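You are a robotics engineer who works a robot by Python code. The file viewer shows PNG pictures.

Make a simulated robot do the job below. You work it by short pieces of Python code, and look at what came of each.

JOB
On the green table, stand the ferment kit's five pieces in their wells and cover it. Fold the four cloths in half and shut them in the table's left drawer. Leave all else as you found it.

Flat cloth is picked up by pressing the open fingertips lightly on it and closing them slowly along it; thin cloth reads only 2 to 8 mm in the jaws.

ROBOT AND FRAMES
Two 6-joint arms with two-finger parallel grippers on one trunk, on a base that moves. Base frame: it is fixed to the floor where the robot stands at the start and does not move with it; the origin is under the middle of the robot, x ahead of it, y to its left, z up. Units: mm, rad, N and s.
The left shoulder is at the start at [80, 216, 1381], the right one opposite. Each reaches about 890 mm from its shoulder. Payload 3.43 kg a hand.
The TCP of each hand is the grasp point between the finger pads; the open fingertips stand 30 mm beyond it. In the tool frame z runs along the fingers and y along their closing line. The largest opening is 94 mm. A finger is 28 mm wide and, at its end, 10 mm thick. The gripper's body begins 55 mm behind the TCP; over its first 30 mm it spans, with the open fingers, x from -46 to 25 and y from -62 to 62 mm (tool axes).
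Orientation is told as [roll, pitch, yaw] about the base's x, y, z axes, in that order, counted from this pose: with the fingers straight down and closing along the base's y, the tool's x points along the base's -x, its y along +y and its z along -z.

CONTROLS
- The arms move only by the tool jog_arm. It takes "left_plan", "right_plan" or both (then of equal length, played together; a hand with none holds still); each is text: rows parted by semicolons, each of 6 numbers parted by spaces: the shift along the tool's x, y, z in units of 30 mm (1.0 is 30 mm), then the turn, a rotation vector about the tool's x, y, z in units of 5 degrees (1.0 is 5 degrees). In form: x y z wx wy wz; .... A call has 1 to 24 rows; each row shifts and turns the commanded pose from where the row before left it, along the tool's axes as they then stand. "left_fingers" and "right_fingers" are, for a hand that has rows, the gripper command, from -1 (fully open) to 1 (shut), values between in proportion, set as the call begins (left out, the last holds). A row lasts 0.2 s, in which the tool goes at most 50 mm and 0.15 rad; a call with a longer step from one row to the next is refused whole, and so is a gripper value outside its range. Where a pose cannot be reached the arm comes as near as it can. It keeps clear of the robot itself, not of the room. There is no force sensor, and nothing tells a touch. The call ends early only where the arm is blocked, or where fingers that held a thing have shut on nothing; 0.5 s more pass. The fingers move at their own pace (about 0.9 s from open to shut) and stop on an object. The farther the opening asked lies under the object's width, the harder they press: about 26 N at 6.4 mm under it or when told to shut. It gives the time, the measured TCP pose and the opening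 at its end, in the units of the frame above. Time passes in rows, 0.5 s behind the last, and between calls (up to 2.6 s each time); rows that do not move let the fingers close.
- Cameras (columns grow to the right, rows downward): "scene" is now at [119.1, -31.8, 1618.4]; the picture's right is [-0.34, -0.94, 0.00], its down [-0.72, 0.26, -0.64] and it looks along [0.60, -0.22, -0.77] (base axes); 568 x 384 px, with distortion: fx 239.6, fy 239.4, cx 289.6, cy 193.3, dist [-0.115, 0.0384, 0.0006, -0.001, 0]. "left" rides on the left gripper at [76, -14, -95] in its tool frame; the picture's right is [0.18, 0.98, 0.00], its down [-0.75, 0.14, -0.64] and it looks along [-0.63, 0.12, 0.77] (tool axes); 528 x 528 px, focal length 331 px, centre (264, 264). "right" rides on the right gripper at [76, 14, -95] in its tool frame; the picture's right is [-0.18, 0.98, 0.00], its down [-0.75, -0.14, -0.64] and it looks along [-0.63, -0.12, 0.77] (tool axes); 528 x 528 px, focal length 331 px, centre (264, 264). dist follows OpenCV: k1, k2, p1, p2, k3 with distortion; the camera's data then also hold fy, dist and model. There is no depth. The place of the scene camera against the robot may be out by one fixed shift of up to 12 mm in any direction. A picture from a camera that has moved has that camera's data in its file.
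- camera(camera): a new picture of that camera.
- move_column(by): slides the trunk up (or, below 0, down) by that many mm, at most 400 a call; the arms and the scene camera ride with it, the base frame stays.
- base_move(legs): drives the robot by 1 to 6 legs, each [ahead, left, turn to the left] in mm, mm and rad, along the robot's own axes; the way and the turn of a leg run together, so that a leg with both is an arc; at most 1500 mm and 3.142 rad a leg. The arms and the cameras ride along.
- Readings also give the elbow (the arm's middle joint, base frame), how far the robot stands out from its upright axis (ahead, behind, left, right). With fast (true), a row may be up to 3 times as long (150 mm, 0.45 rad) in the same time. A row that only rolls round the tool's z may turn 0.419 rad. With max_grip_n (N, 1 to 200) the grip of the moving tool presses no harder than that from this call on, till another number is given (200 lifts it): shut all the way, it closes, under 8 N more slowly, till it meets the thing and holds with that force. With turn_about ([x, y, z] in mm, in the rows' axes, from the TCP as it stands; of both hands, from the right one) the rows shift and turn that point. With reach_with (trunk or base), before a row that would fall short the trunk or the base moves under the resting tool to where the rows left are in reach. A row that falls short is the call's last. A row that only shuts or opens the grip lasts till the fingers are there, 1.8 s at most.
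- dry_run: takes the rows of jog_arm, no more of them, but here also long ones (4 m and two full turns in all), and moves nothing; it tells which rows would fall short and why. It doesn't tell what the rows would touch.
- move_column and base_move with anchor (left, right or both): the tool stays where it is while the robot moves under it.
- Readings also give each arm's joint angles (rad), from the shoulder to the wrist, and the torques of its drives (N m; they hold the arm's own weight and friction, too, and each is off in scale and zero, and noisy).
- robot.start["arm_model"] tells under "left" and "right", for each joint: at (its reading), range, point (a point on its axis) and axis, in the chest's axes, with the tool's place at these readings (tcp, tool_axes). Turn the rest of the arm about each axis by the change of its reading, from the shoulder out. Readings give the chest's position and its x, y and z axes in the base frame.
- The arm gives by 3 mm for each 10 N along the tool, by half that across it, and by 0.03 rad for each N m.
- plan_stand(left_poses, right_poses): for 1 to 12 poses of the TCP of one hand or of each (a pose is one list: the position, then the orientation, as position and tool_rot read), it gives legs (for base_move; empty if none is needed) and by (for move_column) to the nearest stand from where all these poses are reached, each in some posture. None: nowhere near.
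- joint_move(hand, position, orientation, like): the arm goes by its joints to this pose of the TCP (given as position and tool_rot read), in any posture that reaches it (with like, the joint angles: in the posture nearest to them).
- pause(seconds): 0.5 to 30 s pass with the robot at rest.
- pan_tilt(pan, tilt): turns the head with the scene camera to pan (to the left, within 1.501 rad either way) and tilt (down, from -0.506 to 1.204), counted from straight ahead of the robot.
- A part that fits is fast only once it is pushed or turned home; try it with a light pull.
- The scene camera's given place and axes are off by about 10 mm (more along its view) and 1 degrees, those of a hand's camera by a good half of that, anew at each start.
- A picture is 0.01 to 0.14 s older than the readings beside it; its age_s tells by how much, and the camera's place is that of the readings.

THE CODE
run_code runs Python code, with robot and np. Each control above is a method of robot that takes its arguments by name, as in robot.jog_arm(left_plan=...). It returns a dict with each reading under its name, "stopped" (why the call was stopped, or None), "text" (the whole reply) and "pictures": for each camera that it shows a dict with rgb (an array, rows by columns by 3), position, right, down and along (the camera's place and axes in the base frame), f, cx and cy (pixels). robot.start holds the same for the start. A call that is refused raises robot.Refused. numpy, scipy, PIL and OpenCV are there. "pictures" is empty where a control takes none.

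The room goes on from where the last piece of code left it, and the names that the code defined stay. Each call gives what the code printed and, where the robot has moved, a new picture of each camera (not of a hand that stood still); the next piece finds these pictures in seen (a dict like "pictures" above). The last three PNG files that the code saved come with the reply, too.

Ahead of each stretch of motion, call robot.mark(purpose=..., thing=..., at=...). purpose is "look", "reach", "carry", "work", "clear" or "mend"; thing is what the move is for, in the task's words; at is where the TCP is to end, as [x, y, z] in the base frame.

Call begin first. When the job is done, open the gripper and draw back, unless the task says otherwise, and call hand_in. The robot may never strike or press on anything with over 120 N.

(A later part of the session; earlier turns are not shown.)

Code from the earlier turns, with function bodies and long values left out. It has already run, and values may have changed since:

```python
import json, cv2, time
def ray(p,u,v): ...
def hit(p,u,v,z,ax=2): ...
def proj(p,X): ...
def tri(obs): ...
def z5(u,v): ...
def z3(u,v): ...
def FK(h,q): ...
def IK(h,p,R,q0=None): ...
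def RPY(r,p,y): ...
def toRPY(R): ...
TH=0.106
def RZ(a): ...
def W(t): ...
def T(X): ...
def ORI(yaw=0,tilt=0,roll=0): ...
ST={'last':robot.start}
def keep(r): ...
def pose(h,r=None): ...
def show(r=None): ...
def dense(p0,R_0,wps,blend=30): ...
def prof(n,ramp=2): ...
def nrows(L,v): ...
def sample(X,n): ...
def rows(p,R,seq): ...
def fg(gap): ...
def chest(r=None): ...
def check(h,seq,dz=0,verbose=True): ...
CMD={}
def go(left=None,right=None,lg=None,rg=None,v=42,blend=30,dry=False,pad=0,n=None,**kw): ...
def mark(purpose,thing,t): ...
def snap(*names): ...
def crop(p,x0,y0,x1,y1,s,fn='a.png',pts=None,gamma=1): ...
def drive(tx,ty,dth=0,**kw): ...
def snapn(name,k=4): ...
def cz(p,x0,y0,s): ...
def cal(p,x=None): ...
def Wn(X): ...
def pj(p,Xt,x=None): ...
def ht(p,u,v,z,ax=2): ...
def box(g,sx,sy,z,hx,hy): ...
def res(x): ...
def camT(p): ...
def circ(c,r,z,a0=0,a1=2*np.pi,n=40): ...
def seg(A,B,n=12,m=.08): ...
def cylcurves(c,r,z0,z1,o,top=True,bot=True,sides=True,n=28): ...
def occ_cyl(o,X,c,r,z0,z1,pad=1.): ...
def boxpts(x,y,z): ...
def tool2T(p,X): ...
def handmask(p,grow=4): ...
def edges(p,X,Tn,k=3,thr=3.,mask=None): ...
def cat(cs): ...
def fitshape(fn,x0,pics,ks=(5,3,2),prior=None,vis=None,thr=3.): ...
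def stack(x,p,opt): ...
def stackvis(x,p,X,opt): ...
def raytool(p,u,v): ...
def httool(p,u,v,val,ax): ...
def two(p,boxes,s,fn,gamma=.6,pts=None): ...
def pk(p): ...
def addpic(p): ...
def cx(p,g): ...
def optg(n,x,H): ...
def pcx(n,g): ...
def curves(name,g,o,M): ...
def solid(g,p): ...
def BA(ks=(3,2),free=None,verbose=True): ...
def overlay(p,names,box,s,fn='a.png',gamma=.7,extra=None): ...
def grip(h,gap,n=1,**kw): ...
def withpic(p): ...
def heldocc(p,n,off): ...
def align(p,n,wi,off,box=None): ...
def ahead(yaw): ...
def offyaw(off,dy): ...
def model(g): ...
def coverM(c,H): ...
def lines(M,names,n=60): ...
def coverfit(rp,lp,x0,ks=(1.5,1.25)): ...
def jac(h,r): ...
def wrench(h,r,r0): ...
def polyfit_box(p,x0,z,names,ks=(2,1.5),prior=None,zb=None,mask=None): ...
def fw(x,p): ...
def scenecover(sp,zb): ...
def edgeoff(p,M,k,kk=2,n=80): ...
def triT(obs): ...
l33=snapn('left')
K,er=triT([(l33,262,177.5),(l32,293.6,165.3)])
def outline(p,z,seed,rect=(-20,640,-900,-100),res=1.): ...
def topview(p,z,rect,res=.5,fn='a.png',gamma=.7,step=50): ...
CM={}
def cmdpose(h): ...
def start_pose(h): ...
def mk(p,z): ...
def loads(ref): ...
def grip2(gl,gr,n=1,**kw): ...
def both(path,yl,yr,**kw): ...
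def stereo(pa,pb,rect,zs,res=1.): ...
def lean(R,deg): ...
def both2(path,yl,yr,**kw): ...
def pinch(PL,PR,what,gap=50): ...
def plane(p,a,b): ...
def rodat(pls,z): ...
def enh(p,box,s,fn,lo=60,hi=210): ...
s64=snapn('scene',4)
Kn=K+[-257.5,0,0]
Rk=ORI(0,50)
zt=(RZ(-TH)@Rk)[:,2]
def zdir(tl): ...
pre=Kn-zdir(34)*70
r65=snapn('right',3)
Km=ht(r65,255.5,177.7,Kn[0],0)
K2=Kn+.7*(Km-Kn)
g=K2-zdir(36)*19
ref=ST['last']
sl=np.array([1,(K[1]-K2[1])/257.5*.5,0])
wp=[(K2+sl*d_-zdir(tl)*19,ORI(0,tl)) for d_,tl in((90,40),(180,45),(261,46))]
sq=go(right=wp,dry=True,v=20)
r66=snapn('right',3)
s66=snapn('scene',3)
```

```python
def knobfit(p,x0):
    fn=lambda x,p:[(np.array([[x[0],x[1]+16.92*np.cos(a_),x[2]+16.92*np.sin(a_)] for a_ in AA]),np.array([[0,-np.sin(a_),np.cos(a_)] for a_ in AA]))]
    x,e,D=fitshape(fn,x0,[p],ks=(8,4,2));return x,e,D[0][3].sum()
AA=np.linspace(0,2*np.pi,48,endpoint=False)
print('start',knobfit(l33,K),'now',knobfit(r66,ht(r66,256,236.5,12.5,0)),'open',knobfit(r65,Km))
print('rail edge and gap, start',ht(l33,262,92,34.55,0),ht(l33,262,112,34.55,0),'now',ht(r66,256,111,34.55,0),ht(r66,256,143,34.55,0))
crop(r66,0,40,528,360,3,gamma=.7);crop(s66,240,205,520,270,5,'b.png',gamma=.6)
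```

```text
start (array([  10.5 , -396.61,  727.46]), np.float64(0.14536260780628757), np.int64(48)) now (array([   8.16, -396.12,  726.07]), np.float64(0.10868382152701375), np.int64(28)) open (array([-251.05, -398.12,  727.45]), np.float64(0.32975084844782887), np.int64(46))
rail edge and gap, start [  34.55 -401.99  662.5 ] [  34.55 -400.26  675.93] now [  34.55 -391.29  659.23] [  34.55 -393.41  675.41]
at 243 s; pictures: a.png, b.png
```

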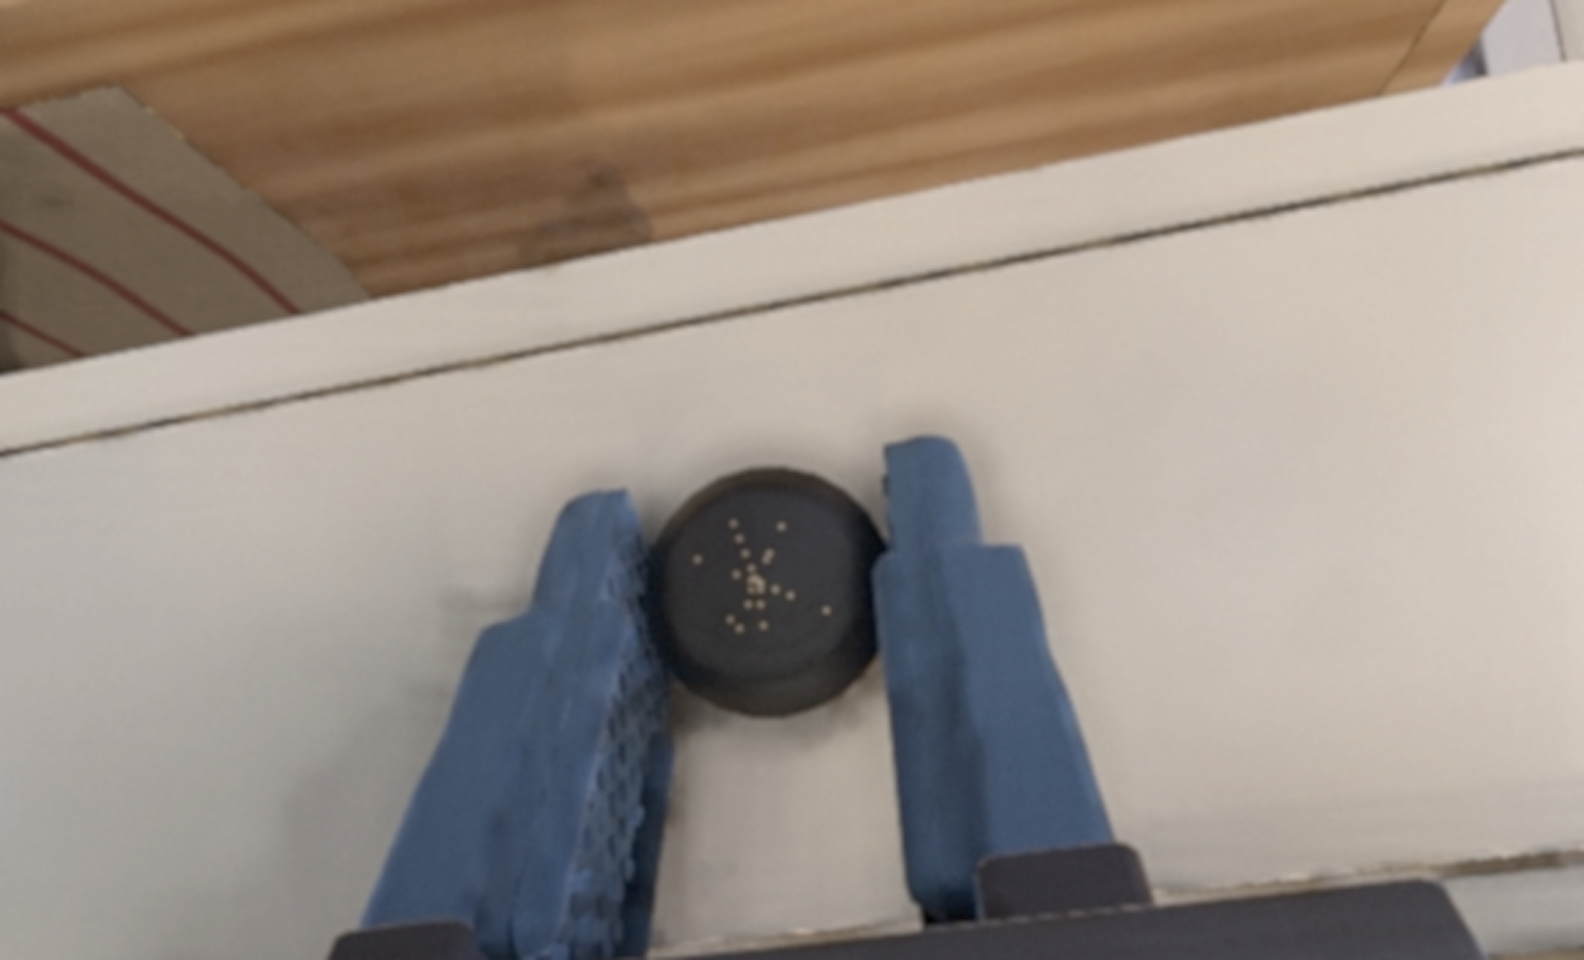

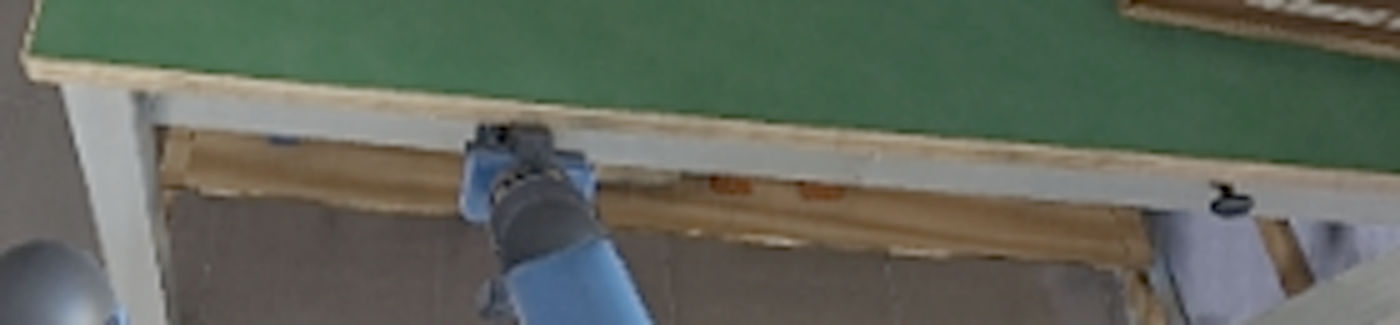

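```python
CM['right']=CMD['right'];ref=ST['last'];c=T(CM['right'][0])
go(right=[(c+[4,0,0],None)],n=2);CM['right']=CMD['right'];show();print(wrench('right',ST['last'],ref))
r67=snapn('right',3);print(knobfit(r67,ht(r67,256,236.5,12.5,0)))
def sh(a,b,box): 
    x0,y0,x1,y1=box;return cv2.phaseCorrelate(cv2.cvtColor(a['rgb'][y0:y1,x0:x1],cv2.COLOR_RGB2GRAY).astype(float),cv2.cvtColor(b['rgb'][y0:y1,x0:x1],cv2.COLOR_RGB2GRAY).astype(float))
print(sh(r66,r67,(0,0,528,180)))
```

```text
t 243.8 stopped None base [192.3, -287.9, 0.109] chest z 1425.3
  left T [-286.4  -100.16  850.3 ] yaw,tilt,roll [-90.3    0.11  -0.17] gap 18.2 q [-0.361, -0.297, 0.0, 1.944, 0.003, -1.651, -1.218] tq [-0.32, 3.49, -0.52, 7.56, -0.17, 0.0, -0.02]
  right T [  -0.4  -395.98  738.4 ] yaw,tilt,roll [ 0.4  45.78  0.  ] gap 34.2 q [-0.122, 0.248, 0.0, 0.756, -0.391, -0.225, 0.466] tq [3.12, 20.57, -0.07, 10.14, -0.62, 1.91, 0.27]
[-3.15 -0.83 -0.28  0.95  0.61  1.17]
(array([   8.12, -396.06,  726.1 ]), np.float64(0.10932152229121453), np.int64(28))
((-0.11220357409712278, 0.21956178372691681), 0.9687112283139164)
at 244 s; pictures: scene
```

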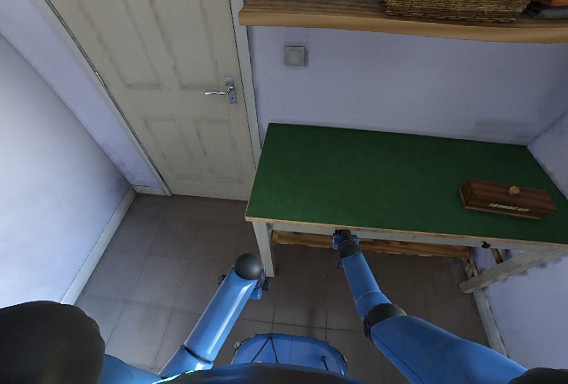

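```python
c=T(CM['right'][0])
mark('clear','knob of the left drawer',[-200,-430,880])
go(right=[(c+[-5,0,0],None)],n=1);CM['right']=CMD['right']
grip('right',60);CM.clear()
t=T(pose('right')[0]);tl=T(pose('left')[0])
Rw=[(t+[-55,0,42],ORI(0,44)),([-200,-430,880],ORI(0,24))]
Lw=[([-250,-40,900],ORI(-55,12))]
sq=go(left=Lw,right=Rw,dry=True,v=36);assert all(check(h,sq[h])[0]<1.5 for h in sq)
go(left=Lw,right=Rw,v=36,lg=94,rg=94);show()
s68=snapn('scene',6);r68=snapn('right',3);l68=snapn('left',2)
crop(s68,235,110,568,280,5,'a.png',gamma=.65);crop(r68,0,0,528,360,3,'b.png',gamma=.75)
```

```text
rows 10
left worst 0.0 q end [ 0.03 -0.31  0.    2.1   0.18 -1.67 -0.97] max dq 0.0529094004860618
right worst 0.0 q end [-0.06 -0.34  0.    2.02 -0.03 -1.26  0.06] max dq 0.20949480552828748
every row is in reach
t 247.5 stopped None base [192.6, -287.8, 0.109] chest z 1425.2
  left T [-250.16  -40.26  900.4 ] yaw,tilt,roll [-55.18  11.92   0.11] gap 93.9 q [0.026, -0.311, 0.0, 2.098, 0.175, -1.67, -0.967] tq [-0.31, 3.95, -0.86, 8.07, 0.06, 0.04, -0.06]
  right T [-200.63 -430.09  880.1 ] yaw,tilt,roll [ 0.46 24.18 -0.29] gap 93.9 q [-0.059, -0.347, 0.0, 2.019, -0.03, -1.251, 0.059] tq [-0.01, 3.66, 0.01, 6.68, -0.06, 0.61, 0.11]
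at 248 s; pictures: scene, right, left, a.png, b.png
```

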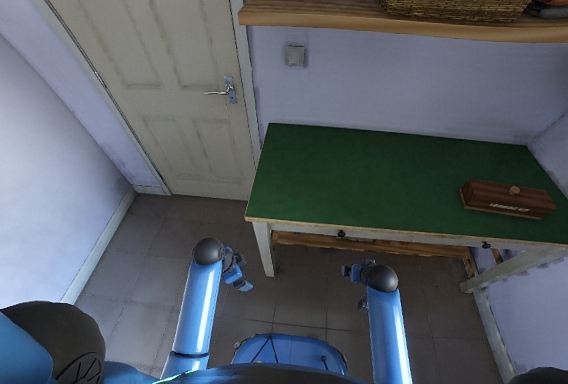

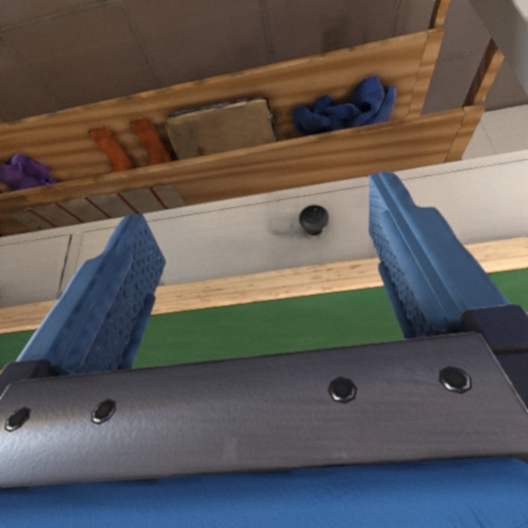

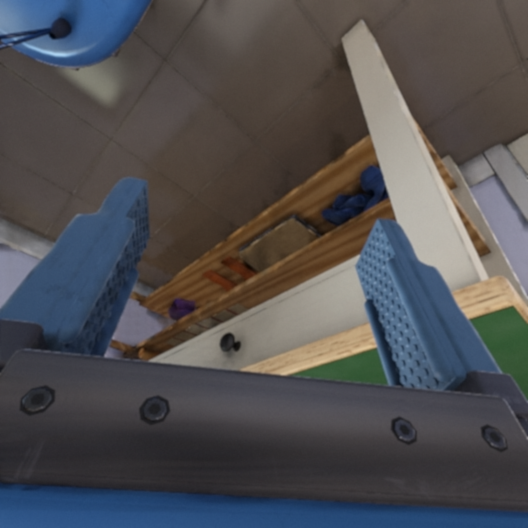

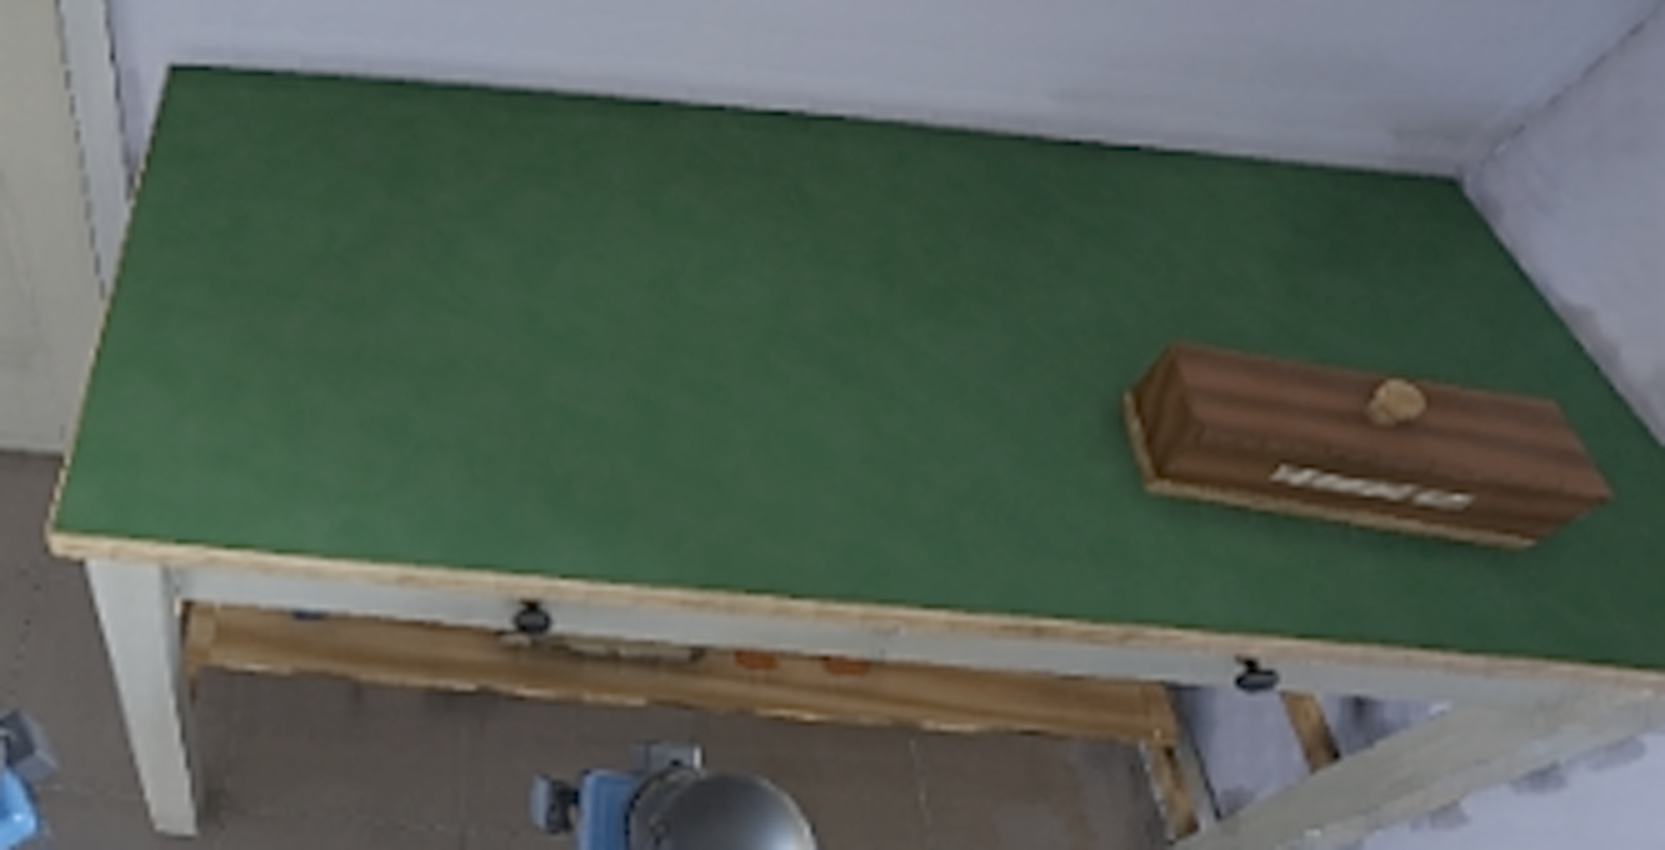

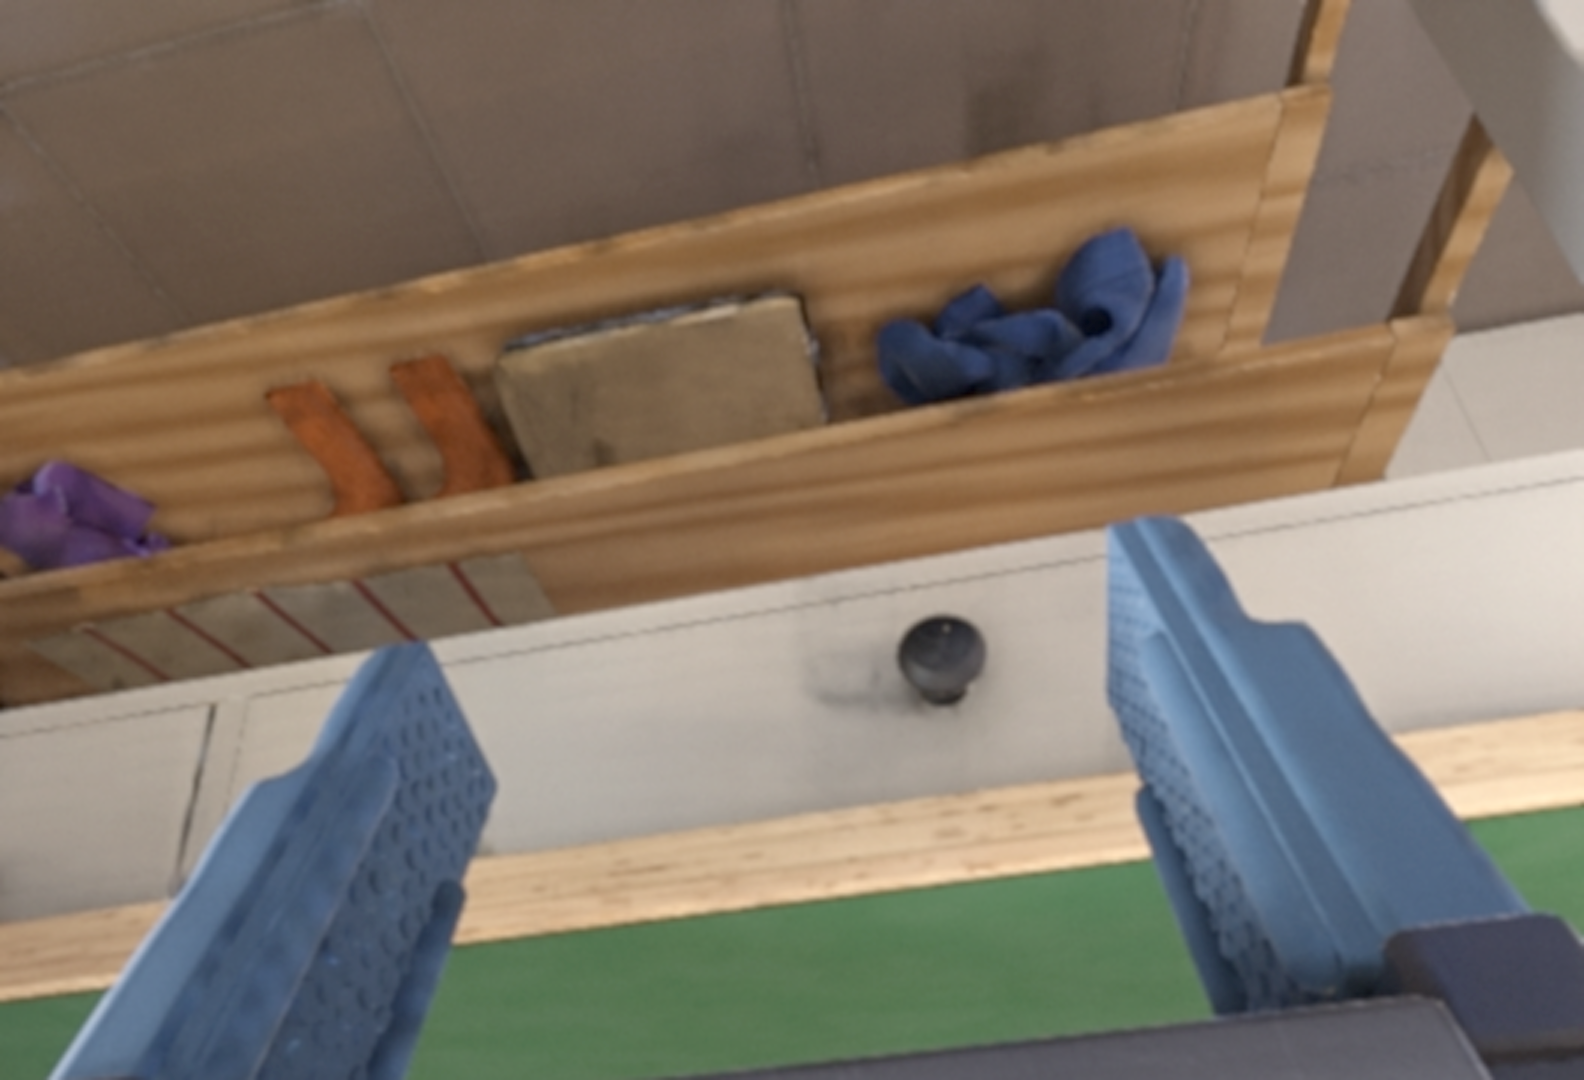

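Request:
hand_in()

```text
Handed in.
```

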